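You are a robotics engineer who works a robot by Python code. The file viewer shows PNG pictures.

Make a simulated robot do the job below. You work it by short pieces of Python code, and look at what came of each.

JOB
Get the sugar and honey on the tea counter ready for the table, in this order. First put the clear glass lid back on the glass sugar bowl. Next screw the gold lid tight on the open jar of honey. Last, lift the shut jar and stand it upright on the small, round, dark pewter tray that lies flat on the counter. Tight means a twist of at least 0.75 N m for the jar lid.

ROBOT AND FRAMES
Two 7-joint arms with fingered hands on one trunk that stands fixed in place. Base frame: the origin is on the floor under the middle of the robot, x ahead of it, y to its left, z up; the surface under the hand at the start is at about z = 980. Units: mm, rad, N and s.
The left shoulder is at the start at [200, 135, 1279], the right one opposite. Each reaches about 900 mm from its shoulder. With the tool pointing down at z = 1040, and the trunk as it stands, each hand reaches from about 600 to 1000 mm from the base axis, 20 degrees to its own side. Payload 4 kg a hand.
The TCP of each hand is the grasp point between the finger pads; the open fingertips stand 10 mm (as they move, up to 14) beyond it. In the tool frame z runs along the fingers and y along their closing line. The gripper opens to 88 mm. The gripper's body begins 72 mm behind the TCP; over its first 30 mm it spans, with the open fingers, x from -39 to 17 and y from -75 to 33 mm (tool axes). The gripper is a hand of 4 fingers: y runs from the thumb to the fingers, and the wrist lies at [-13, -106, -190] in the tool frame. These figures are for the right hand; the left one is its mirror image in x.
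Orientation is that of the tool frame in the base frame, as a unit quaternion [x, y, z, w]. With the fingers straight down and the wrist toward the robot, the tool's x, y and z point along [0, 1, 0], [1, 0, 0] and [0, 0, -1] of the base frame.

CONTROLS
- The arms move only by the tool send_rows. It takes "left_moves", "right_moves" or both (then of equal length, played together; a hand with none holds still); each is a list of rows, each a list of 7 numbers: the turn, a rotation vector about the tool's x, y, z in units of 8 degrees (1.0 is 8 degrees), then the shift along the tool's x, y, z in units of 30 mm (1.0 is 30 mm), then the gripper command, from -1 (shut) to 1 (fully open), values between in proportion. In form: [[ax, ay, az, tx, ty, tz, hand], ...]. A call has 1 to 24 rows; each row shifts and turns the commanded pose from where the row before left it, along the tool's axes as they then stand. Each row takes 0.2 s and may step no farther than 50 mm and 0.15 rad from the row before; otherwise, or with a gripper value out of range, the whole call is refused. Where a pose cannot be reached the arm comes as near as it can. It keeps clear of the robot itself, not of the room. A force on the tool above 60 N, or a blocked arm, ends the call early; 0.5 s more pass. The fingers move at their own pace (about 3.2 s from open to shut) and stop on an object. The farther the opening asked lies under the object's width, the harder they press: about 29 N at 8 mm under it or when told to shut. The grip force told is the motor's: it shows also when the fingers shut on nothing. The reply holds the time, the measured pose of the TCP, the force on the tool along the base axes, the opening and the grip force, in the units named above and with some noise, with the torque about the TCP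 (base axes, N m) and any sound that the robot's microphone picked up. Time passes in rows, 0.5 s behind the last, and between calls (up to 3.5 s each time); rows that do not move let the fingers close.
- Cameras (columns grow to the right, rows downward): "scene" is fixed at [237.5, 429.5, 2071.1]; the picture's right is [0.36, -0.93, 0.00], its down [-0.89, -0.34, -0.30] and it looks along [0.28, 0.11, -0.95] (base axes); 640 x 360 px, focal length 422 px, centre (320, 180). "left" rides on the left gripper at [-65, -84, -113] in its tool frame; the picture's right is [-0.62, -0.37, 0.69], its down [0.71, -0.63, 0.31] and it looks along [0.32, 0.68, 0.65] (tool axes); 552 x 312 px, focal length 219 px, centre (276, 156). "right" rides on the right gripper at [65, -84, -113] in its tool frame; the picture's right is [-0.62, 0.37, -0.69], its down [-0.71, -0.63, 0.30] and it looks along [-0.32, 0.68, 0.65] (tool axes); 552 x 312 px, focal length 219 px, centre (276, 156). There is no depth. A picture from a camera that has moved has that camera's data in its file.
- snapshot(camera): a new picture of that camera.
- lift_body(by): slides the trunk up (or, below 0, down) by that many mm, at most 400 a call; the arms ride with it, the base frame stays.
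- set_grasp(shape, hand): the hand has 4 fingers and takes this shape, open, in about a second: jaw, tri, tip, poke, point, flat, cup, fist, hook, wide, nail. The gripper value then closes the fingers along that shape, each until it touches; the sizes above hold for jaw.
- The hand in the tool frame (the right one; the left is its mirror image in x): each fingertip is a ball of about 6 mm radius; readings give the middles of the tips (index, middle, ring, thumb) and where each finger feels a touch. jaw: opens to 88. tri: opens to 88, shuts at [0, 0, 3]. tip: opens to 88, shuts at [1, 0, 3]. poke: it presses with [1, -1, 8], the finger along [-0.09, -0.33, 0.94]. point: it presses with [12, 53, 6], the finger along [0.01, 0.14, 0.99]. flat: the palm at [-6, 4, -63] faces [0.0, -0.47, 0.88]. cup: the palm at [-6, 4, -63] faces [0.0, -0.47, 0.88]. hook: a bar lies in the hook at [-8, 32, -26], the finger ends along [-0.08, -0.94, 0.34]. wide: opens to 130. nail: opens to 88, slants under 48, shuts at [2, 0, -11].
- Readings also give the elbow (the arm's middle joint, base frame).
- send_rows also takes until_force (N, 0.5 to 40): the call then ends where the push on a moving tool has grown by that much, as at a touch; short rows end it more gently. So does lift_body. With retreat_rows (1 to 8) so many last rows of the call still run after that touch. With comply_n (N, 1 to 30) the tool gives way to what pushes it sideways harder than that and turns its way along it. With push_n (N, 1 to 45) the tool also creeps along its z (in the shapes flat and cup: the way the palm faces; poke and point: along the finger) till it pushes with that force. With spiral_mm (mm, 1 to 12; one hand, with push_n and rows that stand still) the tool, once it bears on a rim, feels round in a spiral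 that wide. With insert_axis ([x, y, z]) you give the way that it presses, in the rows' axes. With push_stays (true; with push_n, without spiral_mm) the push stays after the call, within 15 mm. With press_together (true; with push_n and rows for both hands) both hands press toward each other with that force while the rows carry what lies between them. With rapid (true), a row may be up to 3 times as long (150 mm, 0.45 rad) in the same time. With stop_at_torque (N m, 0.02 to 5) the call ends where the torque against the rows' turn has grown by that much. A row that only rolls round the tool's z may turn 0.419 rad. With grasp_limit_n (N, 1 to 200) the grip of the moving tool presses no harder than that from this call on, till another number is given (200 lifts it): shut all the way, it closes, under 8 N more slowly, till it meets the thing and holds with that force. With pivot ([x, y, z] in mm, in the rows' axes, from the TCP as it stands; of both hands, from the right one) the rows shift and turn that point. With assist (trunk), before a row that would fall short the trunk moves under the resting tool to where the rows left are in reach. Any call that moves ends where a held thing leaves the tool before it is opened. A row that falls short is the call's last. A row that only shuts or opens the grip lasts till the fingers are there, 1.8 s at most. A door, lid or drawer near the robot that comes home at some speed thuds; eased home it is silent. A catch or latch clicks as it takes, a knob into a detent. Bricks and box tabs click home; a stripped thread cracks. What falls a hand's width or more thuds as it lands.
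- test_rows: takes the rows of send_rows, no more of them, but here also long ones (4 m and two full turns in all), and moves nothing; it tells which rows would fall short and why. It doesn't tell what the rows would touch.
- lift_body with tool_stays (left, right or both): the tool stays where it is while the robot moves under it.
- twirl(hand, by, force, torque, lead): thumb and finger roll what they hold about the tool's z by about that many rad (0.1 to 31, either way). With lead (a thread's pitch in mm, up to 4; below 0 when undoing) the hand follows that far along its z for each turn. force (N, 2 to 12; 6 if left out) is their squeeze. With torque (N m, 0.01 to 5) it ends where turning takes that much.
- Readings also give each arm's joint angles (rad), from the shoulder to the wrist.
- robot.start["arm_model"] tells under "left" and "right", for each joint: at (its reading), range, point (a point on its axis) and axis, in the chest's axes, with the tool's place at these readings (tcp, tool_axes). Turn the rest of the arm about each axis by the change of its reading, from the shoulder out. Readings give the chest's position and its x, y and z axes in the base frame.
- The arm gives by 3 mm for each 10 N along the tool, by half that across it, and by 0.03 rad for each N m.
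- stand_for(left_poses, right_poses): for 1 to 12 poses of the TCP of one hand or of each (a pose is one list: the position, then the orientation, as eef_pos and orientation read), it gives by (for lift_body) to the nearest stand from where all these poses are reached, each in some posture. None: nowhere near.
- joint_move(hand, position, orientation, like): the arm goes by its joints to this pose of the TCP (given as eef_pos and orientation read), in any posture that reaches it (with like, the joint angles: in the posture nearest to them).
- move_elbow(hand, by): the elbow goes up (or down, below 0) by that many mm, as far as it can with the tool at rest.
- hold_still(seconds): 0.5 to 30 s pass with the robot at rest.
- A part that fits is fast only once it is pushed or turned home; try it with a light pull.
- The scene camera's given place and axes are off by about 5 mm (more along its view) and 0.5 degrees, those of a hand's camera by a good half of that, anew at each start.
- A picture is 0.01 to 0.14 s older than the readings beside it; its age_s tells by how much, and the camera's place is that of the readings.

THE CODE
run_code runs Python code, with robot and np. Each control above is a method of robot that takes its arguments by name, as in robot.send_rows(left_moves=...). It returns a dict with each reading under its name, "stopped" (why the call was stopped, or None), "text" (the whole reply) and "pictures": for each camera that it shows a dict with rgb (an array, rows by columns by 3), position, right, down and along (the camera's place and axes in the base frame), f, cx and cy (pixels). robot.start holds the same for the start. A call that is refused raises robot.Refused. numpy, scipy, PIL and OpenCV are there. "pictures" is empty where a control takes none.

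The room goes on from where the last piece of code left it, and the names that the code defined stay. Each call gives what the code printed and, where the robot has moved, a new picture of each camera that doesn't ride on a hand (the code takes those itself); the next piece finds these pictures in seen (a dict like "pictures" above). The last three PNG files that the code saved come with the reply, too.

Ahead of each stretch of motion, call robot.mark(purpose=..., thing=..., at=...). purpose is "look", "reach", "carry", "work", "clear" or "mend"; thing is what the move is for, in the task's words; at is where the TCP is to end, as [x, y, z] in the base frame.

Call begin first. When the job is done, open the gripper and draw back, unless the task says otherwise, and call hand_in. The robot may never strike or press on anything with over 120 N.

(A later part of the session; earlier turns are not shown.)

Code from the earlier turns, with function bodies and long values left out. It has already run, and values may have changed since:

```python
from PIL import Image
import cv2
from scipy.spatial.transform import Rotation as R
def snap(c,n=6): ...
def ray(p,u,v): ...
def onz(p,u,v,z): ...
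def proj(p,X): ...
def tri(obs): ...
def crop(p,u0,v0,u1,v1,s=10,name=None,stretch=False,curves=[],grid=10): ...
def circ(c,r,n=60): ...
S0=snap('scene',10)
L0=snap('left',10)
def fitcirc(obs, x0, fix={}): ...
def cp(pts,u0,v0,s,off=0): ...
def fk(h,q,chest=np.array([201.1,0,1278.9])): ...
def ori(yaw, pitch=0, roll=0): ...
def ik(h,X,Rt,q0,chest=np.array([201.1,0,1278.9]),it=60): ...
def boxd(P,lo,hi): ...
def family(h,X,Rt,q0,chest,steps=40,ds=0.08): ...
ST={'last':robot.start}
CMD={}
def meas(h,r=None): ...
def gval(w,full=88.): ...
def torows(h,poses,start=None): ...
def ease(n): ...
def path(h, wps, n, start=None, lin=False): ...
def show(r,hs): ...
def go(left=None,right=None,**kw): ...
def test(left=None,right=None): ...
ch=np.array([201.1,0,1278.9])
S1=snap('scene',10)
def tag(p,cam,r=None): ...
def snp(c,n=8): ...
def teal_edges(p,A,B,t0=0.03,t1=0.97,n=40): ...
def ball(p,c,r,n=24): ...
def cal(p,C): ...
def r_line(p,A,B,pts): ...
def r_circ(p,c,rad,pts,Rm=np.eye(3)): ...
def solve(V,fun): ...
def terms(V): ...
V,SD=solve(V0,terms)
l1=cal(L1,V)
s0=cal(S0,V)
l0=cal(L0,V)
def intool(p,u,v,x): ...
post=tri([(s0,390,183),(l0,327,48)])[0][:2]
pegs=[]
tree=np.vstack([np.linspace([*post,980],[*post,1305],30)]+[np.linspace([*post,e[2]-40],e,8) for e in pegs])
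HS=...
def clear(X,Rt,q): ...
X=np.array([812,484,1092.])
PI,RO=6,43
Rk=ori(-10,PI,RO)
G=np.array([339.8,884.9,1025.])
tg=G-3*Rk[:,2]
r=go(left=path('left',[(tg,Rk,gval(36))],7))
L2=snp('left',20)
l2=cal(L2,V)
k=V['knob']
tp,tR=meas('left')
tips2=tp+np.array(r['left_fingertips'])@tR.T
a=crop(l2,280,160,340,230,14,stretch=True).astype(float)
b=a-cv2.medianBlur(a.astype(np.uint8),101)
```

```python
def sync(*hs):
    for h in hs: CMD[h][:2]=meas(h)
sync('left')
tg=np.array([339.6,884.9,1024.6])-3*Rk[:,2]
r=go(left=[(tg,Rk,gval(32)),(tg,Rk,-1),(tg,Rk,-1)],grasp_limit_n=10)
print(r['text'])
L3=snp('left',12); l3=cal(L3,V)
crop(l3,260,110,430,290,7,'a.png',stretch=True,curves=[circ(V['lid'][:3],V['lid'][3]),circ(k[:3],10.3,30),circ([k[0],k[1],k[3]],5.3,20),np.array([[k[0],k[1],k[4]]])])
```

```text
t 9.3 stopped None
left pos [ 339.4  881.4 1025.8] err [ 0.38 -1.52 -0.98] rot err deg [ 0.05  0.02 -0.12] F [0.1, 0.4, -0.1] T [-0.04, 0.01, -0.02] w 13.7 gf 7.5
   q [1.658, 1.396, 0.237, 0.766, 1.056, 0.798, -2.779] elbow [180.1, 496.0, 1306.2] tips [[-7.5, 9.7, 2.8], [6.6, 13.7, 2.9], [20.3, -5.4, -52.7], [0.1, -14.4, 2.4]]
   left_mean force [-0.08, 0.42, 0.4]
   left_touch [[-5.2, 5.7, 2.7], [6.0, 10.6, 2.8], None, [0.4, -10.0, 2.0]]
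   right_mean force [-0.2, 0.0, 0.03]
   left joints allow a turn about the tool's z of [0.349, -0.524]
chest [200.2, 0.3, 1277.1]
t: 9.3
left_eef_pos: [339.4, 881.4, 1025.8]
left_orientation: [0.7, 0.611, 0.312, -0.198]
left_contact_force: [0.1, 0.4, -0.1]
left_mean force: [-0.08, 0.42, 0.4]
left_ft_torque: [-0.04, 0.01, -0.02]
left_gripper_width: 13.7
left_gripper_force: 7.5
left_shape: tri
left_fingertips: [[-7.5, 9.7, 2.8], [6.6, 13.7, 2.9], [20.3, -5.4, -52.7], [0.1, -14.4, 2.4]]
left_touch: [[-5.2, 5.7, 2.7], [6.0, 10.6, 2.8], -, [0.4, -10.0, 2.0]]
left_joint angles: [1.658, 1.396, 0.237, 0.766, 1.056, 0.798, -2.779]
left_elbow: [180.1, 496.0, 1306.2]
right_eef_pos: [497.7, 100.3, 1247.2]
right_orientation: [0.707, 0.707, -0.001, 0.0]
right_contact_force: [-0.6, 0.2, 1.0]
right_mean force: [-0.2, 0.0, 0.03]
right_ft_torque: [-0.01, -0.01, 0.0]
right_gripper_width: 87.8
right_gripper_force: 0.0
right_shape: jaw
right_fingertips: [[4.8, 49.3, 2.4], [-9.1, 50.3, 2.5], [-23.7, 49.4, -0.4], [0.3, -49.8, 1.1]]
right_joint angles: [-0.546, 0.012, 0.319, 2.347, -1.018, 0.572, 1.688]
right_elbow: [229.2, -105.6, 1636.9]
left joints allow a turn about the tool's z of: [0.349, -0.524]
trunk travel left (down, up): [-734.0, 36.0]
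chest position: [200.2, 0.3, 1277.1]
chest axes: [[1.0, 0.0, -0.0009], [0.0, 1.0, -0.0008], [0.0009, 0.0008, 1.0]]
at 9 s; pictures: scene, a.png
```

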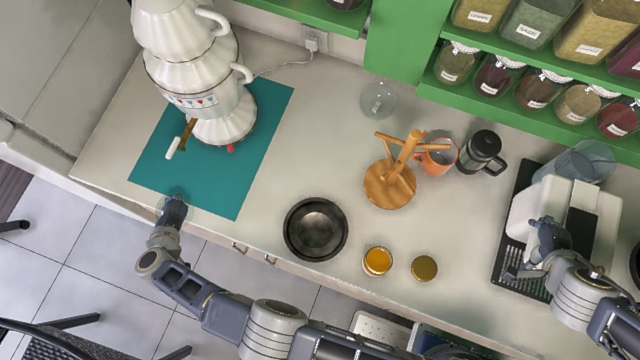

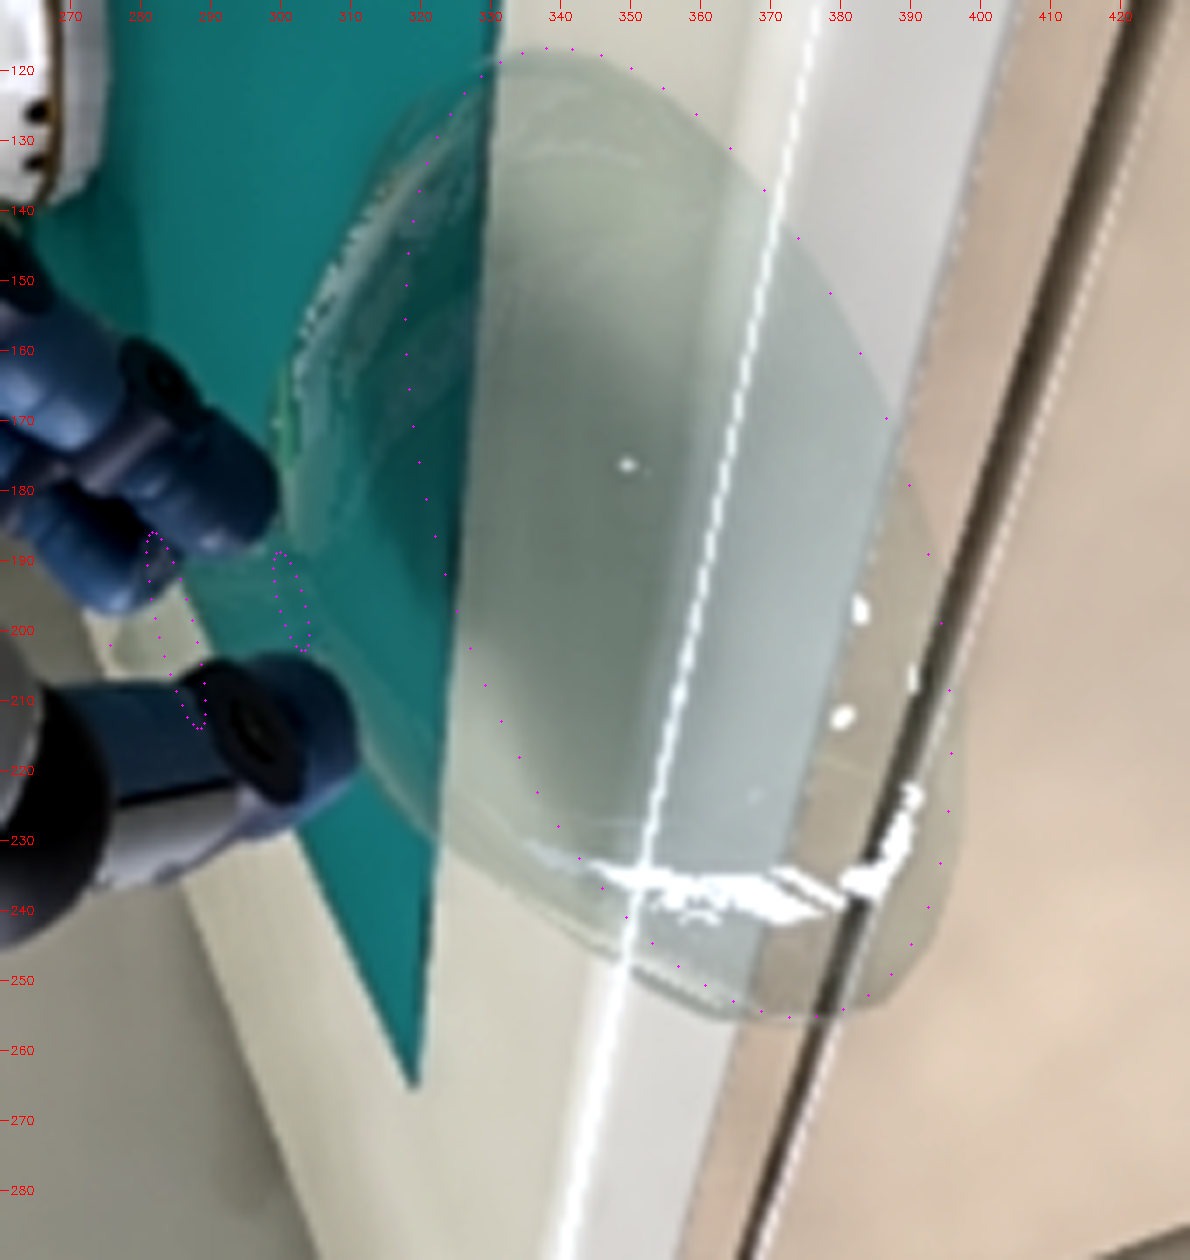

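```python
tp,tR=meas('left'); lid_in_tool=tR.T@(V['lid'][:3]-tp); lidR_in_tool=tR.T.copy(); print(lid_in_tool)
robot.mark(purpose='carry',thing='clear glass lid',at=[810,484,1085])
wp=[([341,879,1052],ori(-11,PI,RO),-1),([400,795,1088],ori(-33,PI,RO),-1),([510,685,1100],ori(-56,PI,RO),-1),([640,590,1108],ori(-73,PI,RO),-1)]
pl=path('left',wp,22)
t=test(left=pl)
if 'every row is in reach' in t['text']:
    r=go(left=pl)
    L4=snp('left',20); S4=snp('scene',10); l4=cal(L4,V)
    def lidcurve(p):
        tp,tR=p['tool']; return tp+(lid_in_tool+circ([0,0,0],V['lid'][3])@lidR_in_tool.T)@tR.T
    crop(l4,0,0,552,312,3,'a.png',grid=50,curves=[lidcurve(l4),circ(V['bowl'][:3],V['bowl'][3]),V['pil'][None]])
```

```text
[-29.22  -4.89  36.28]
{'text': 'every row is in reach\nleft fingertips at the last pose, as now bent (base frame): [[641.0, 579.0, 1103.0], [652.0, 578.0, 1113.0], [618.0, 594.0, 1160.0], [638.0, 604.0, 1106.0]]', 'every row is in reach': '', 'left fingertips at the last pose, as now bent (base frame)': [[641.0, 579.0, 1103.0], [652.0, 578.0, 1113.0], [618.0, 594.0, 1160.0], [638.0, 604.0, 1106.0]]}
t 14.2 stopped None
left pos [ 641.1  589.9 1108.4] err [ 1.1 -0.1  0.4] rot err deg [-0.15  0.27  0.27] F [-0.5, 0.3, -0.4] T [0.0, -0.02, 0.03] w 12.1 gf 10.6
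   q [1.41, 1.183, 0.684, 1.176, 0.464, 1.04, -2.838] elbow [277.8, 471.3, 1388.2] tips [[-7.7, 8.6, 3.3], [8.7, 11.5, 2.9], [20.4, -3.2, -55.1], [0.4, -13.6, 1.8]]
   left_touch [[-4.7, 5.4, 2.9], [5.3, 8.0, 4.0], None, [0.3, -9.2, 1.6]]
   left joints allow a turn about the tool's z of [1.396, -1.222]
chest [200.5, 0.2, 1277.2]
at 14 s; pictures: scene, a.png
```

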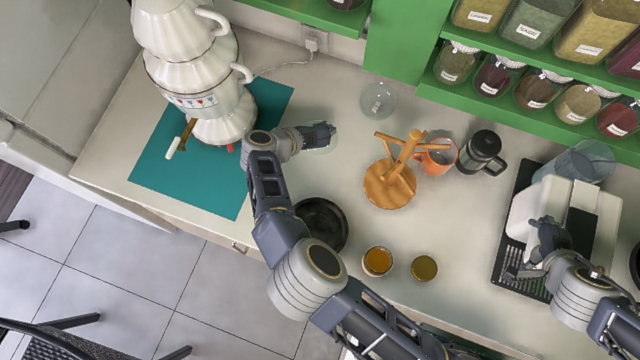

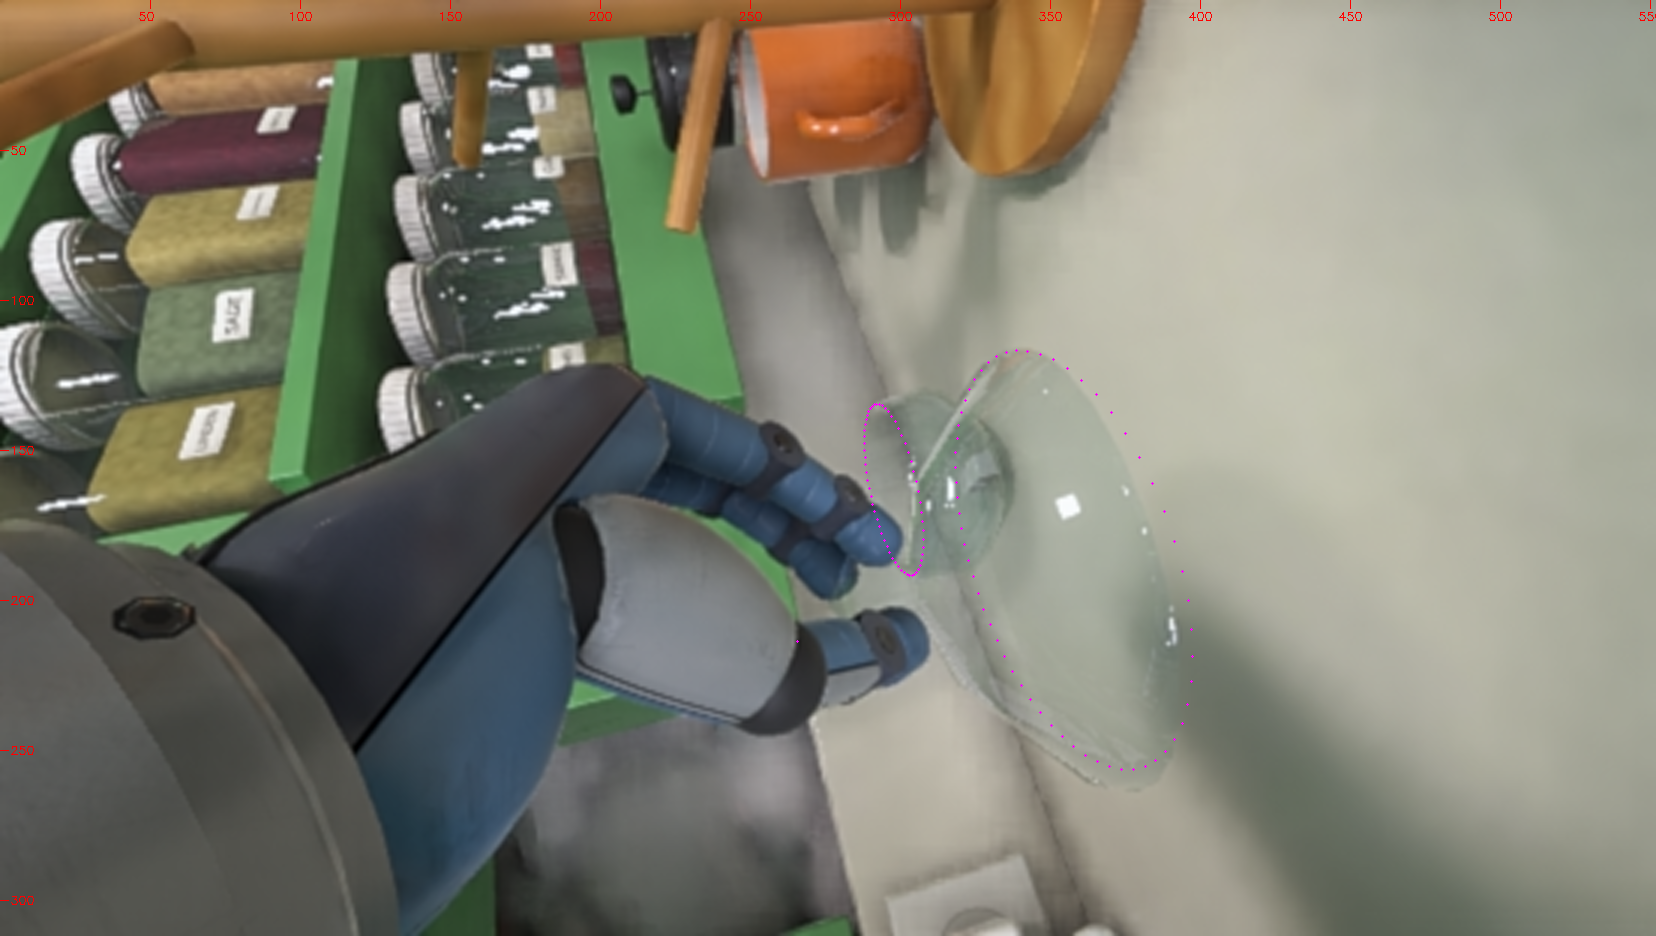

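```python
def enh(p,u0,v0,u1,v1,s,name,curves=[],gain=5,sig=4):
    im=p['rgb'].astype(float); hp=im-cv2.medianBlur(p['rgb'],2*sig*2+1).astype(float)
    q=dict(p); q['rgb']=np.clip(128+gain*hp,0,255).astype(np.uint8)
    a=crop(p,u0,v0,u1,v1,s,stretch=True,curves=curves); b=crop(q,u0,v0,u1,v1,s,curves=curves)
    Image.fromarray(np.hstack([a,b])).save(name)
enh(l4,275,105,405,275,7,'a.png')
s4=cal(S4,V)
enh(s4,285,105,355,170,12,'b.png',curves=[lidcurve(l4)])
for yw in [-77,-80]:
    q=np.array(ST['last']['left_joint angles'])
    for i,(p_,R_,g_) in enumerate(path('left',[([810,484,1088],ori(yw,PI,RO),0)],8,lin=True)):
        q,e=ik('left',p_,R_,q,it=200)
        if i%2: print('  ',p_.round(),q,round(e,3),*clear(p_,R_,q))
```

```text
[ 682.  563. 1103.] [ 1.32  1.21  0.69  1.14  0.46  1.   -2.81] 0.0 pil 139 tree-hand 81 fore 145 samo 82 lid-samo 160 [ 308.  466. 1379.]
   [ 725.  537. 1098.] [ 1.23  1.24  0.69  1.1   0.47  0.96 -2.78] 0.0 pil 97 tree-hand 61 fore 104 samo 91 lid-samo 194 [ 338.  457. 1370.]
   [ 768.  510. 1093.] [ 1.13  1.27  0.69  1.03  0.47  0.94 -2.74] 0.0 pil 56 tree-hand 62 fore 65 samo 109 lid-samo 231 [ 371.  444. 1358.]
   [ 810.  484. 1088.] [ 1.02  1.32  0.68  0.91  0.46  0.94 -2.69] 0.0 pil 14 tree-hand 75 fore 25 samo 134 lid-samo 272 [ 405.  426. 1341.]
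   [ 682.  563. 1103.] [ 1.32  1.22  0.69  1.13  0.46  1.02 -2.81] 0.0 pil 139 tree-hand 81 fore 145 samo 79 lid-samo 160 [ 309.  466. 1377.]
   [ 725.  537. 1098.] [ 1.22  1.25  0.69  1.07  0.46  1.   -2.78] 0.0 pil 97 tree-hand 62 fore 105 samo 87 lid-samo 194 [ 341.  456. 1367.]
   [ 768.  510. 1093.] [ 1.12  1.29  0.68  0.98  0.45  1.   -2.74] 0.0 pil 56 tree-hand 63 fore 66 samo 103 lid-samo 231 [ 376.  443. 1352.]
   [ 810.  484. 1088.] [ 1.    1.35  0.67  0.83  0.44  1.03 -2.69] 0.0 pil 15 tree-hand 78 fore 25 samo 127 lid-samo 272 [ 412.  424. 1331.]
at 14 s; pictures: a.png, b.png
```

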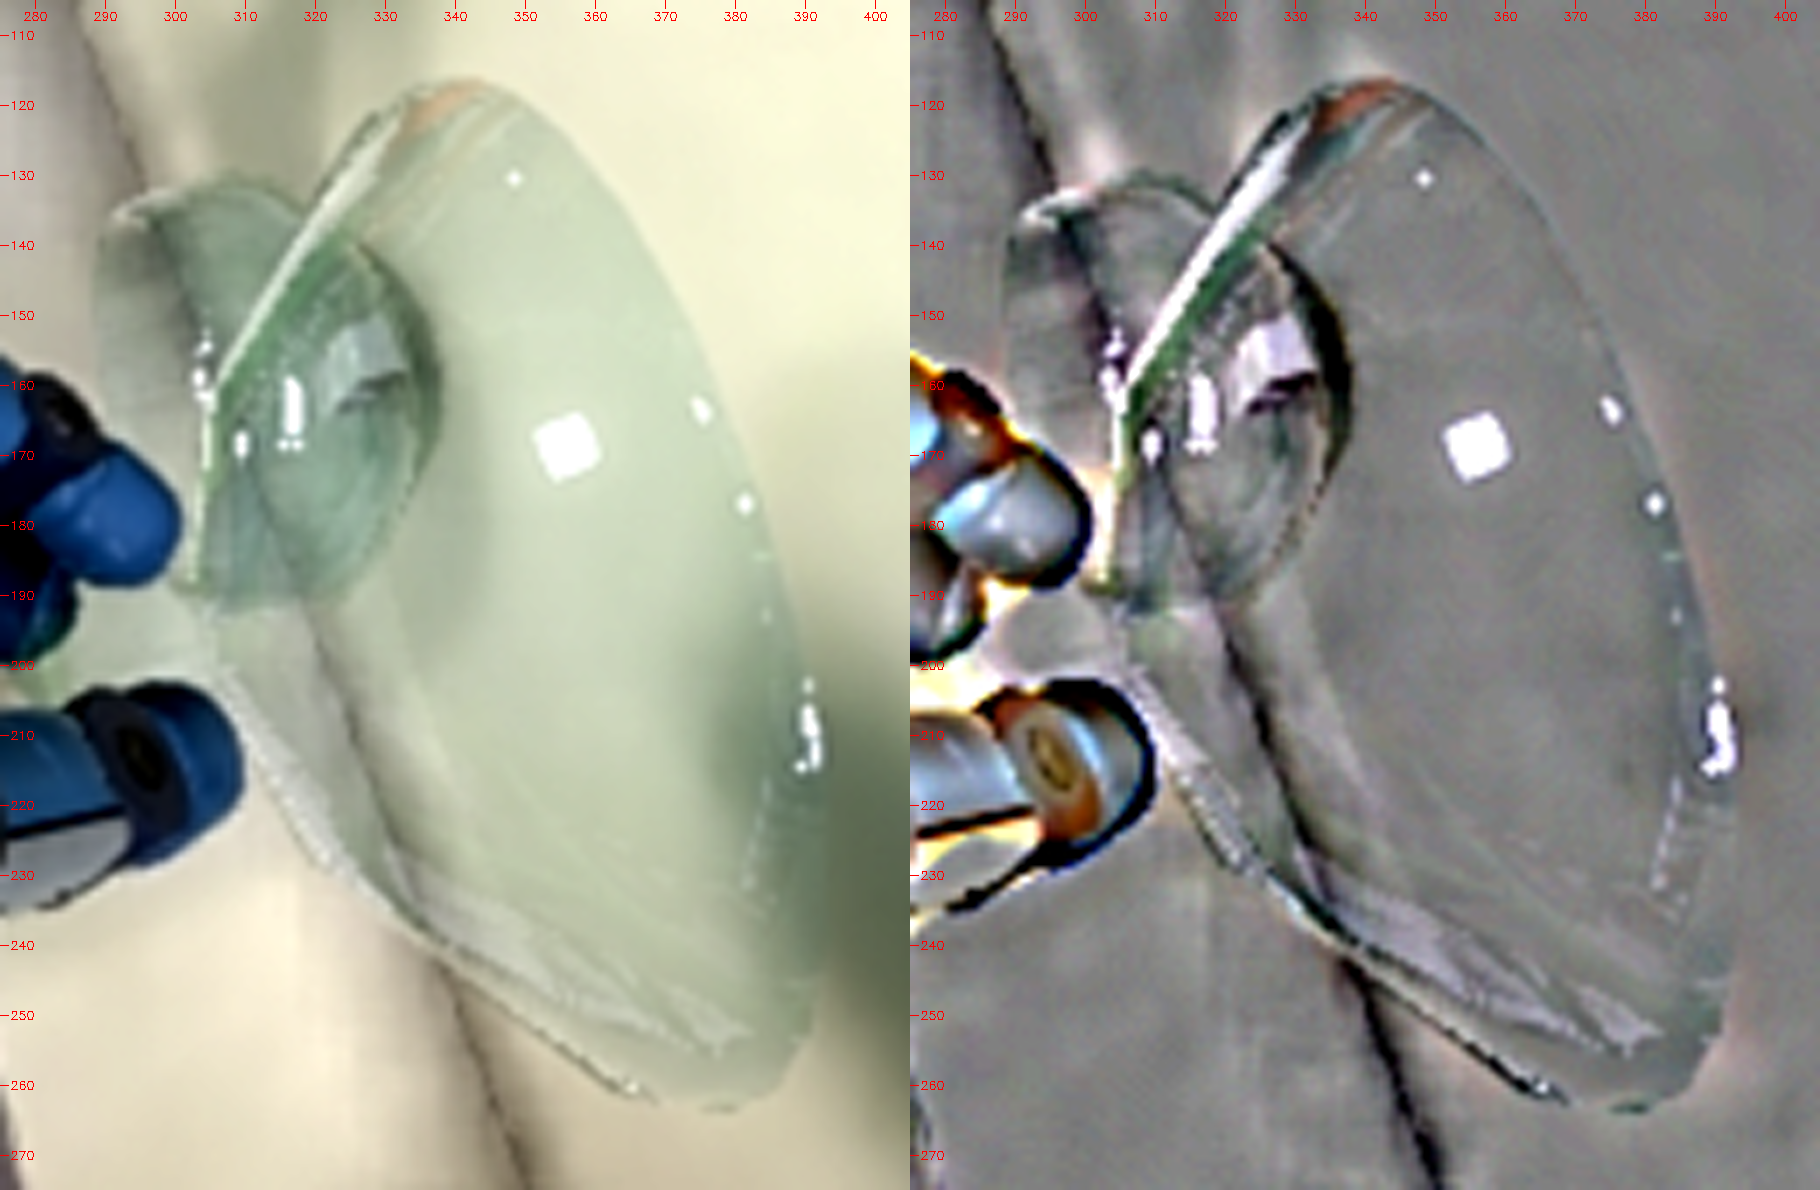

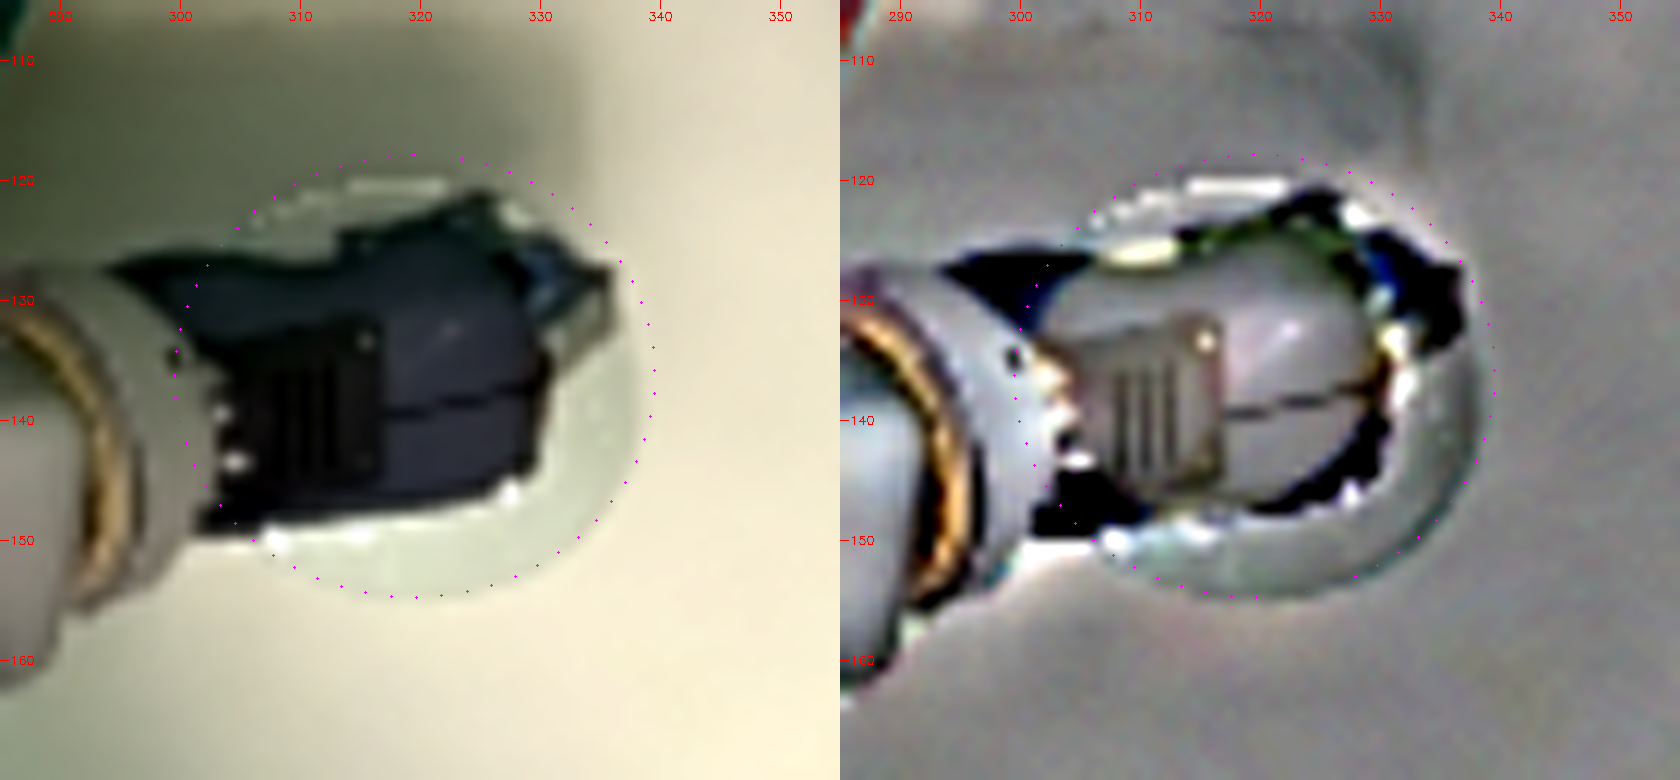

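```python
lidL2=cp([(560,20),(640,35),(720,85),(790,155),(860,255),(920,380),(962,500),(988,640),(992,740),(975,850),(950,920),(900,972)],260,110,7)
lidL4=cp([(470,79),(515,94),(570,135),(630,212),(685,315),(745,460),(790,590),(815,700),(826,810),(824,920),(810,1020),(790,1078),(745,1105)],275,105,7)
lidS4=cp([(638,370),(636,440),(600,515),(540,568),(470,594),(400,597),(330,580)],285,105,12)
bL4=cp([(115,216),(100,245),(93,300),(97,360),(205,606)],275,105,7)
def lidpose(V,key,p):
    h=V[key]; tp,tR=p['tool']; Rl=R.from_rotvec([*np.radians(h[3:5]),0]).as_matrix()
    kn=tp+tR@h[:3]; return kn-Rl[:,2]*(V['knob'][2]-V['lid'][2]),Rl,kn
def terms2(V):
    o=terms(V); l2,l4,s4=cal(L2,V),cal(L4,V),cal(S4,V); j=V['lid'];k=V['knob']
    o+=[r_circ(l2,j[:3],j[3],lidL2)/.8,(proj(l2,[k[0],k[1],k[4]])-[278,199.3])/.7]
    c,Rl,kn=lidpose(V,'held',L4)
    tp3,tR3=L3['tool']
    o+=[r_circ(l4,c,j[3],lidL4,Rl)/.8,r_circ(s4,c,j[3],lidS4,Rl)/.6,(V['held'][:3]-tR3.T@(k[:3]-tp3))/1.2]
    j=V['bowl']; o+=[r_circ(l4,j[:3],j[3],bL4)/.7]
    return o
V0=dict(V); V0['held']=[0,0,0,0,0]
V,SD=solve(V0,terms2)
for kk in V: print(kk,V[kk],SD[kk])
print([round(float(np.sqrt(np.mean(np.square(t)))),2) for t in terms2(V)])
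c,Rl,kn=lidpose(V,'held',L4); print(c,kn,Rl[:,2])
l4=cal(L4,V)
enh(l4,275,105,405,275,7,'a.png',curves=[c+circ([0,0,0],V['lid'][3])@Rl.T,circ(V['bowl'][:3],V['bowl'][3])])
s0=cal(S0,V);l0=cal(L0,V)
print('shelf corner',tri([(s0,415,95),(l0,257.5,6.5),(l4,247.5,133)]))
print('peg low',tri([(s0,384,140.5),(l0,263,24.5),(l4,227,77)]))
print(proj(l4,V['pil']),proj(l4,V['pil']-[0,60,0]))
```

```text
scene [ 2.89 -1.05 -3.73  0.34  0.36 -0.14] [5.09 4.24 3.48 0.22 0.26 0.15]
left [-1.77 -2.53 -2.15 -0.17  0.14 -0.09] [0.51 0.87 0.91 0.11 0.08 0.1 ]
right [-0. -0.  0. -0.  0. -0.] [2.5 2.5 2.5 0.3 0.3 0.3]
mat [580.47 885.99 981.16 210.43 160.9   -0.05] [1.51 1.09 0.81 0.84 0.65 0.32]
jar [ 395.25  349.34 1071.79   30.73] [1.71 1.16 2.03 0.29]
lid [341.7  886.27 978.88  51.87] [1.04 1.16 1.06 0.54]
knob [ 341.08  886.43 1028.4  1015.61 1035.84] [1.17 1.28 0.86 0.94 0.66]
bowl [ 812.1   484.4  1042.24   47.87] [2.2  1.16 1.37 0.65]
pil [ 839.57  546.86 1110.03] [3.46 1.6  2.84]
held [5.53 1.54 1.87 3.89 7.09] [0.88 0.92 1.75 0.63 0.97]
[0.53, 0.69, 0.0, 0.08, 0.14, 0.17, 0.13, 0.14, 0.45, 0.23, 0.13, 0.29, 0.26, 1.6, 0.48, 0.63, 1.2, 0.65, 0.81, 0.48, 0.45, 1.42, 0.45, 0.55, 0.5, 0.11, 0.13, 0.52, 0.36, 0.44, 0.41, 0.25, 0.41]
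[ 640.46  593.62 1061.9 ] [ 646.57  590.27 1110.92] [ 0.12 -0.07  0.99]
shelf corner (array([ 816.8 ,  399.91, 1110.87]), [array([-0.7, -1. ]), array([0.8, 0.2]), array([-0.8, -0.8])])
peg low (array([ 661.08,  433.42, 1132.25]), [array([-0.4, -1. ]), array([0.8, 0.3]), array([-1.1, -1.2])])
[266.18 214.22] [257.87 180.27]
at 14 s; pictures: a.png
```

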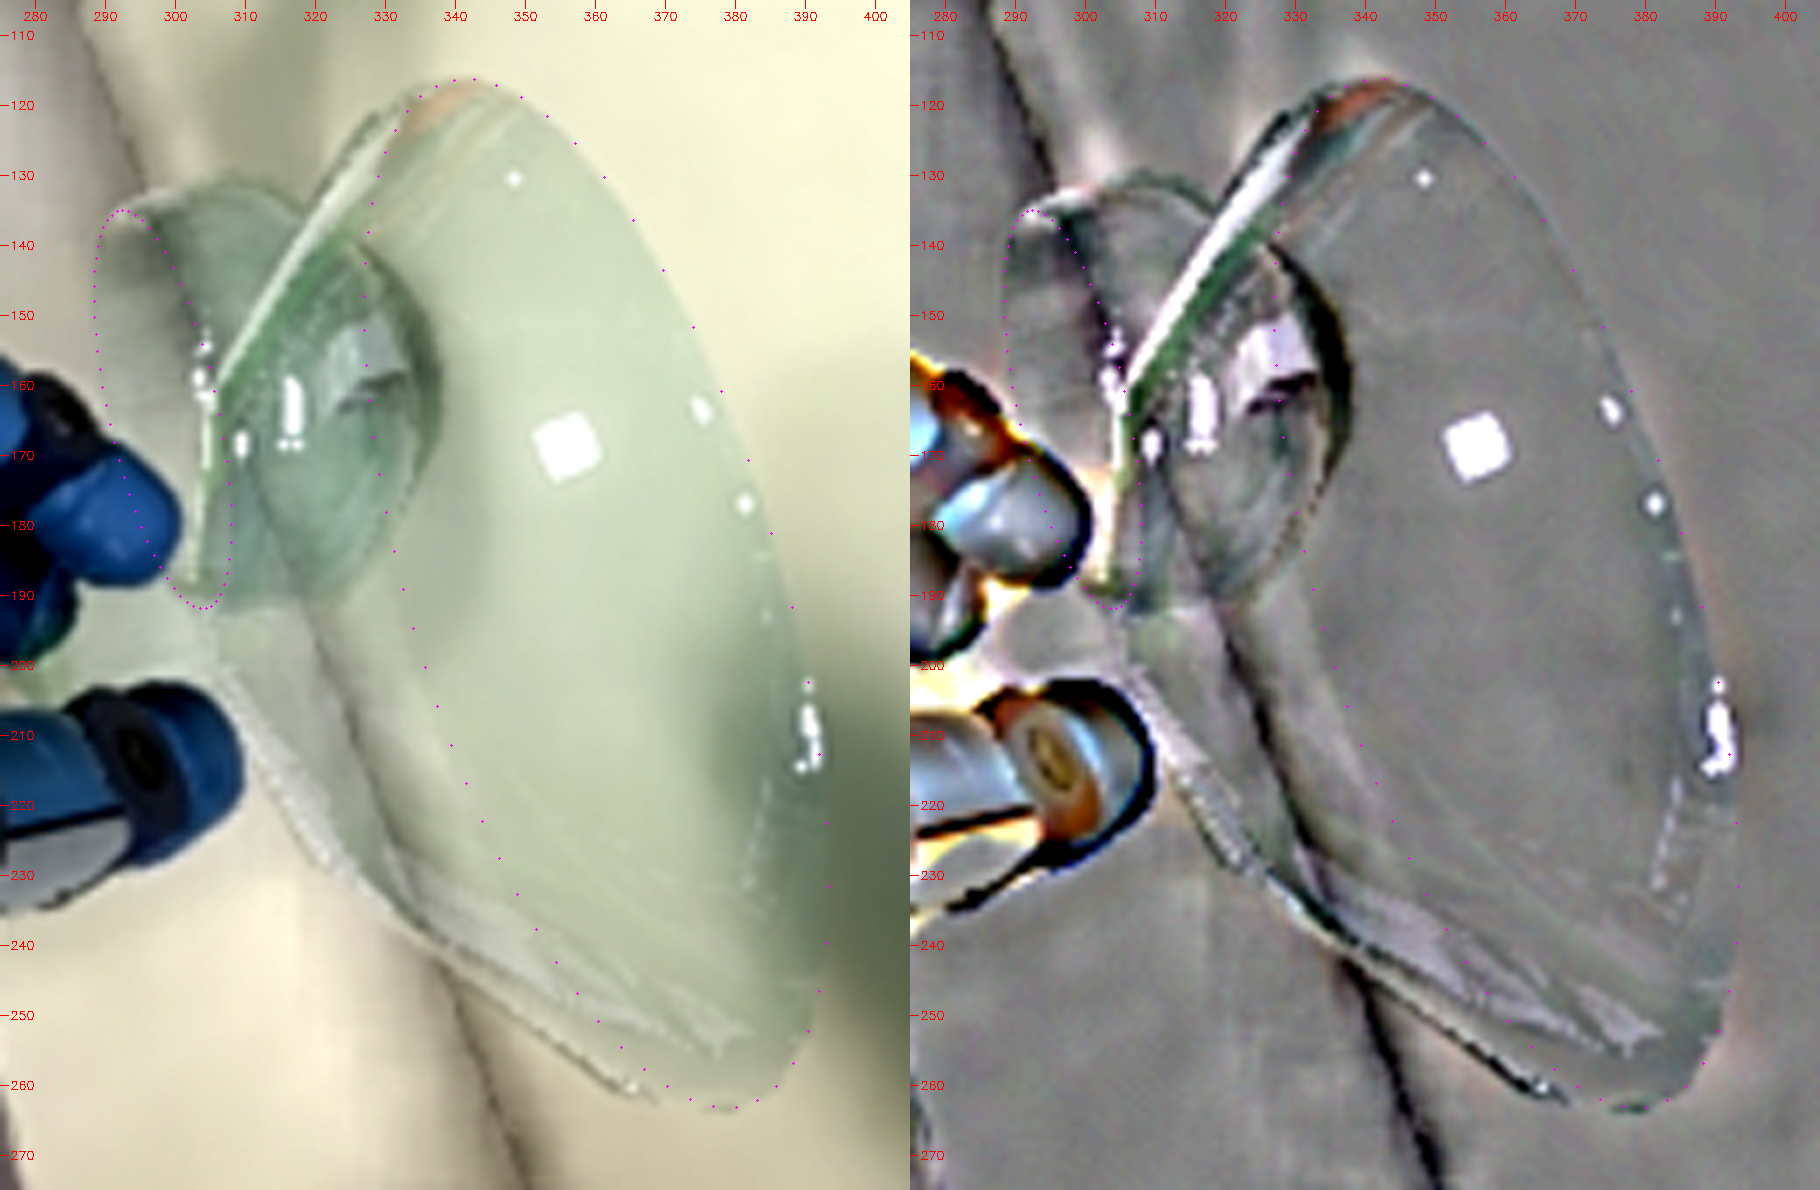

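```python
def level(ax):
    v=np.cross(ax,[0,0,1.]); return R.from_rotvec(v/np.linalg.norm(v)*np.arcsin(np.linalg.norm(v))).as_matrix()
def Rz(a): return R.from_euler('z',a,degrees=True).as_matrix()
tp,tR=L4['tool']; rim_t=tR.T@(c-tp); ax_t=tR.T@Rl[:,2]
Rp=Rz(-6)@level(Rl[:,2])@tR
B=V['bowl'][:3].copy()
Tp=B+[0,0,9]-Rp@rim_t; print(Tp)
q=np.array(ST['last']['left_joint angles'])
sync('left')
for i,(p_,R_,g_) in enumerate(path('left',[(Tp,Rp,0)],8,lin=True)):
    q,e=ik('left',p_,R_,q,it=200)
    if i%2: print('  ',p_.round(),q,round(e,3),*clear(p_,R_,q))
mid=Tp+[-42,27,4]
r=go(left=path('left',[(mid,Rp,-1)],10))
L5=snp('left',20); S5=snp('scene',10); l5=cal(L5,V); s5=cal(S5,V)
def heldcurve(p):
    tp,tR=p['tool']; Rl_=level(tR@ax_t).T; return tp+tR@rim_t+circ([0,0,0],V['lid'][3])@Rl_.T
enh(l5,275,105,405,275,7,'a.png')
enh(l5,275,105,405,275,7,'c.png',curves=[heldcurve(l5),circ(B,V['bowl'][3])])
crop(s5,270,50,450,230,7,'b.png',curves=[heldcurve(l5),circ(B,V['bowl'][3])])
```

```text
[ 806.95  484.38 1097.61]
   [ 683.  564. 1106.] [ 1.33  1.23  0.7   1.13  0.48  1.02 -2.83] 0.0 pil 139 tree-hand 81 fore 149 samo 80 lid-samo 160 [ 305.  468. 1375.]
   [ 724.  537. 1103.] [ 1.26  1.27  0.73  1.08  0.49  1.   -2.82] 0.0 pil 98 tree-hand 64 fore 114 samo 85 lid-samo 194 [ 331.  462. 1361.]
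   [ 765.  511. 1100.] [ 1.17  1.31  0.74  1.01  0.5   1.   -2.8 ] 0.0 pil 57 tree-hand 61 fore 80 samo 98 lid-samo 231 [ 361.  452. 1345.]
   [ 807.  484. 1098.] [ 1.08  1.37  0.76  0.9   0.51  1.01 -2.78] 0.0 pil 17 tree-hand 74 fore 46 samo 118 lid-samo 270 [ 393.  438. 1324.]
t 16.5 stopped None
left pos [ 764.1  510.1 1101.8] err [-0.85 -1.28  0.19] rot err deg [ 0.05 -0.16 -0.15] F [0.4, -0.6, -1.1] T [0.01, 0.0, 0.01] w 12.7 gf 10.2
   q [1.189, 1.33, 0.773, 0.998, 0.494, 1.031, -2.822] elbow [356.6, 457.5, 1338.5] tips [[-7.2, 8.5, 3.6], [6.5, 12.3, 2.5], [20.4, -3.2, -55.1], [-0.6, -13.5, 2.2]]
   left_touch [[-5.1, 6.9, 3.3], [4.7, 8.6, 3.9], None, [1.4, -10.2, 2.1]]
   left joints allow a turn about the tool's z of [1.396, -1.396]
chest [201.2, 0.9, 1278.5]
at 17 s; pictures: scene, a.png, c.png, b.png
```

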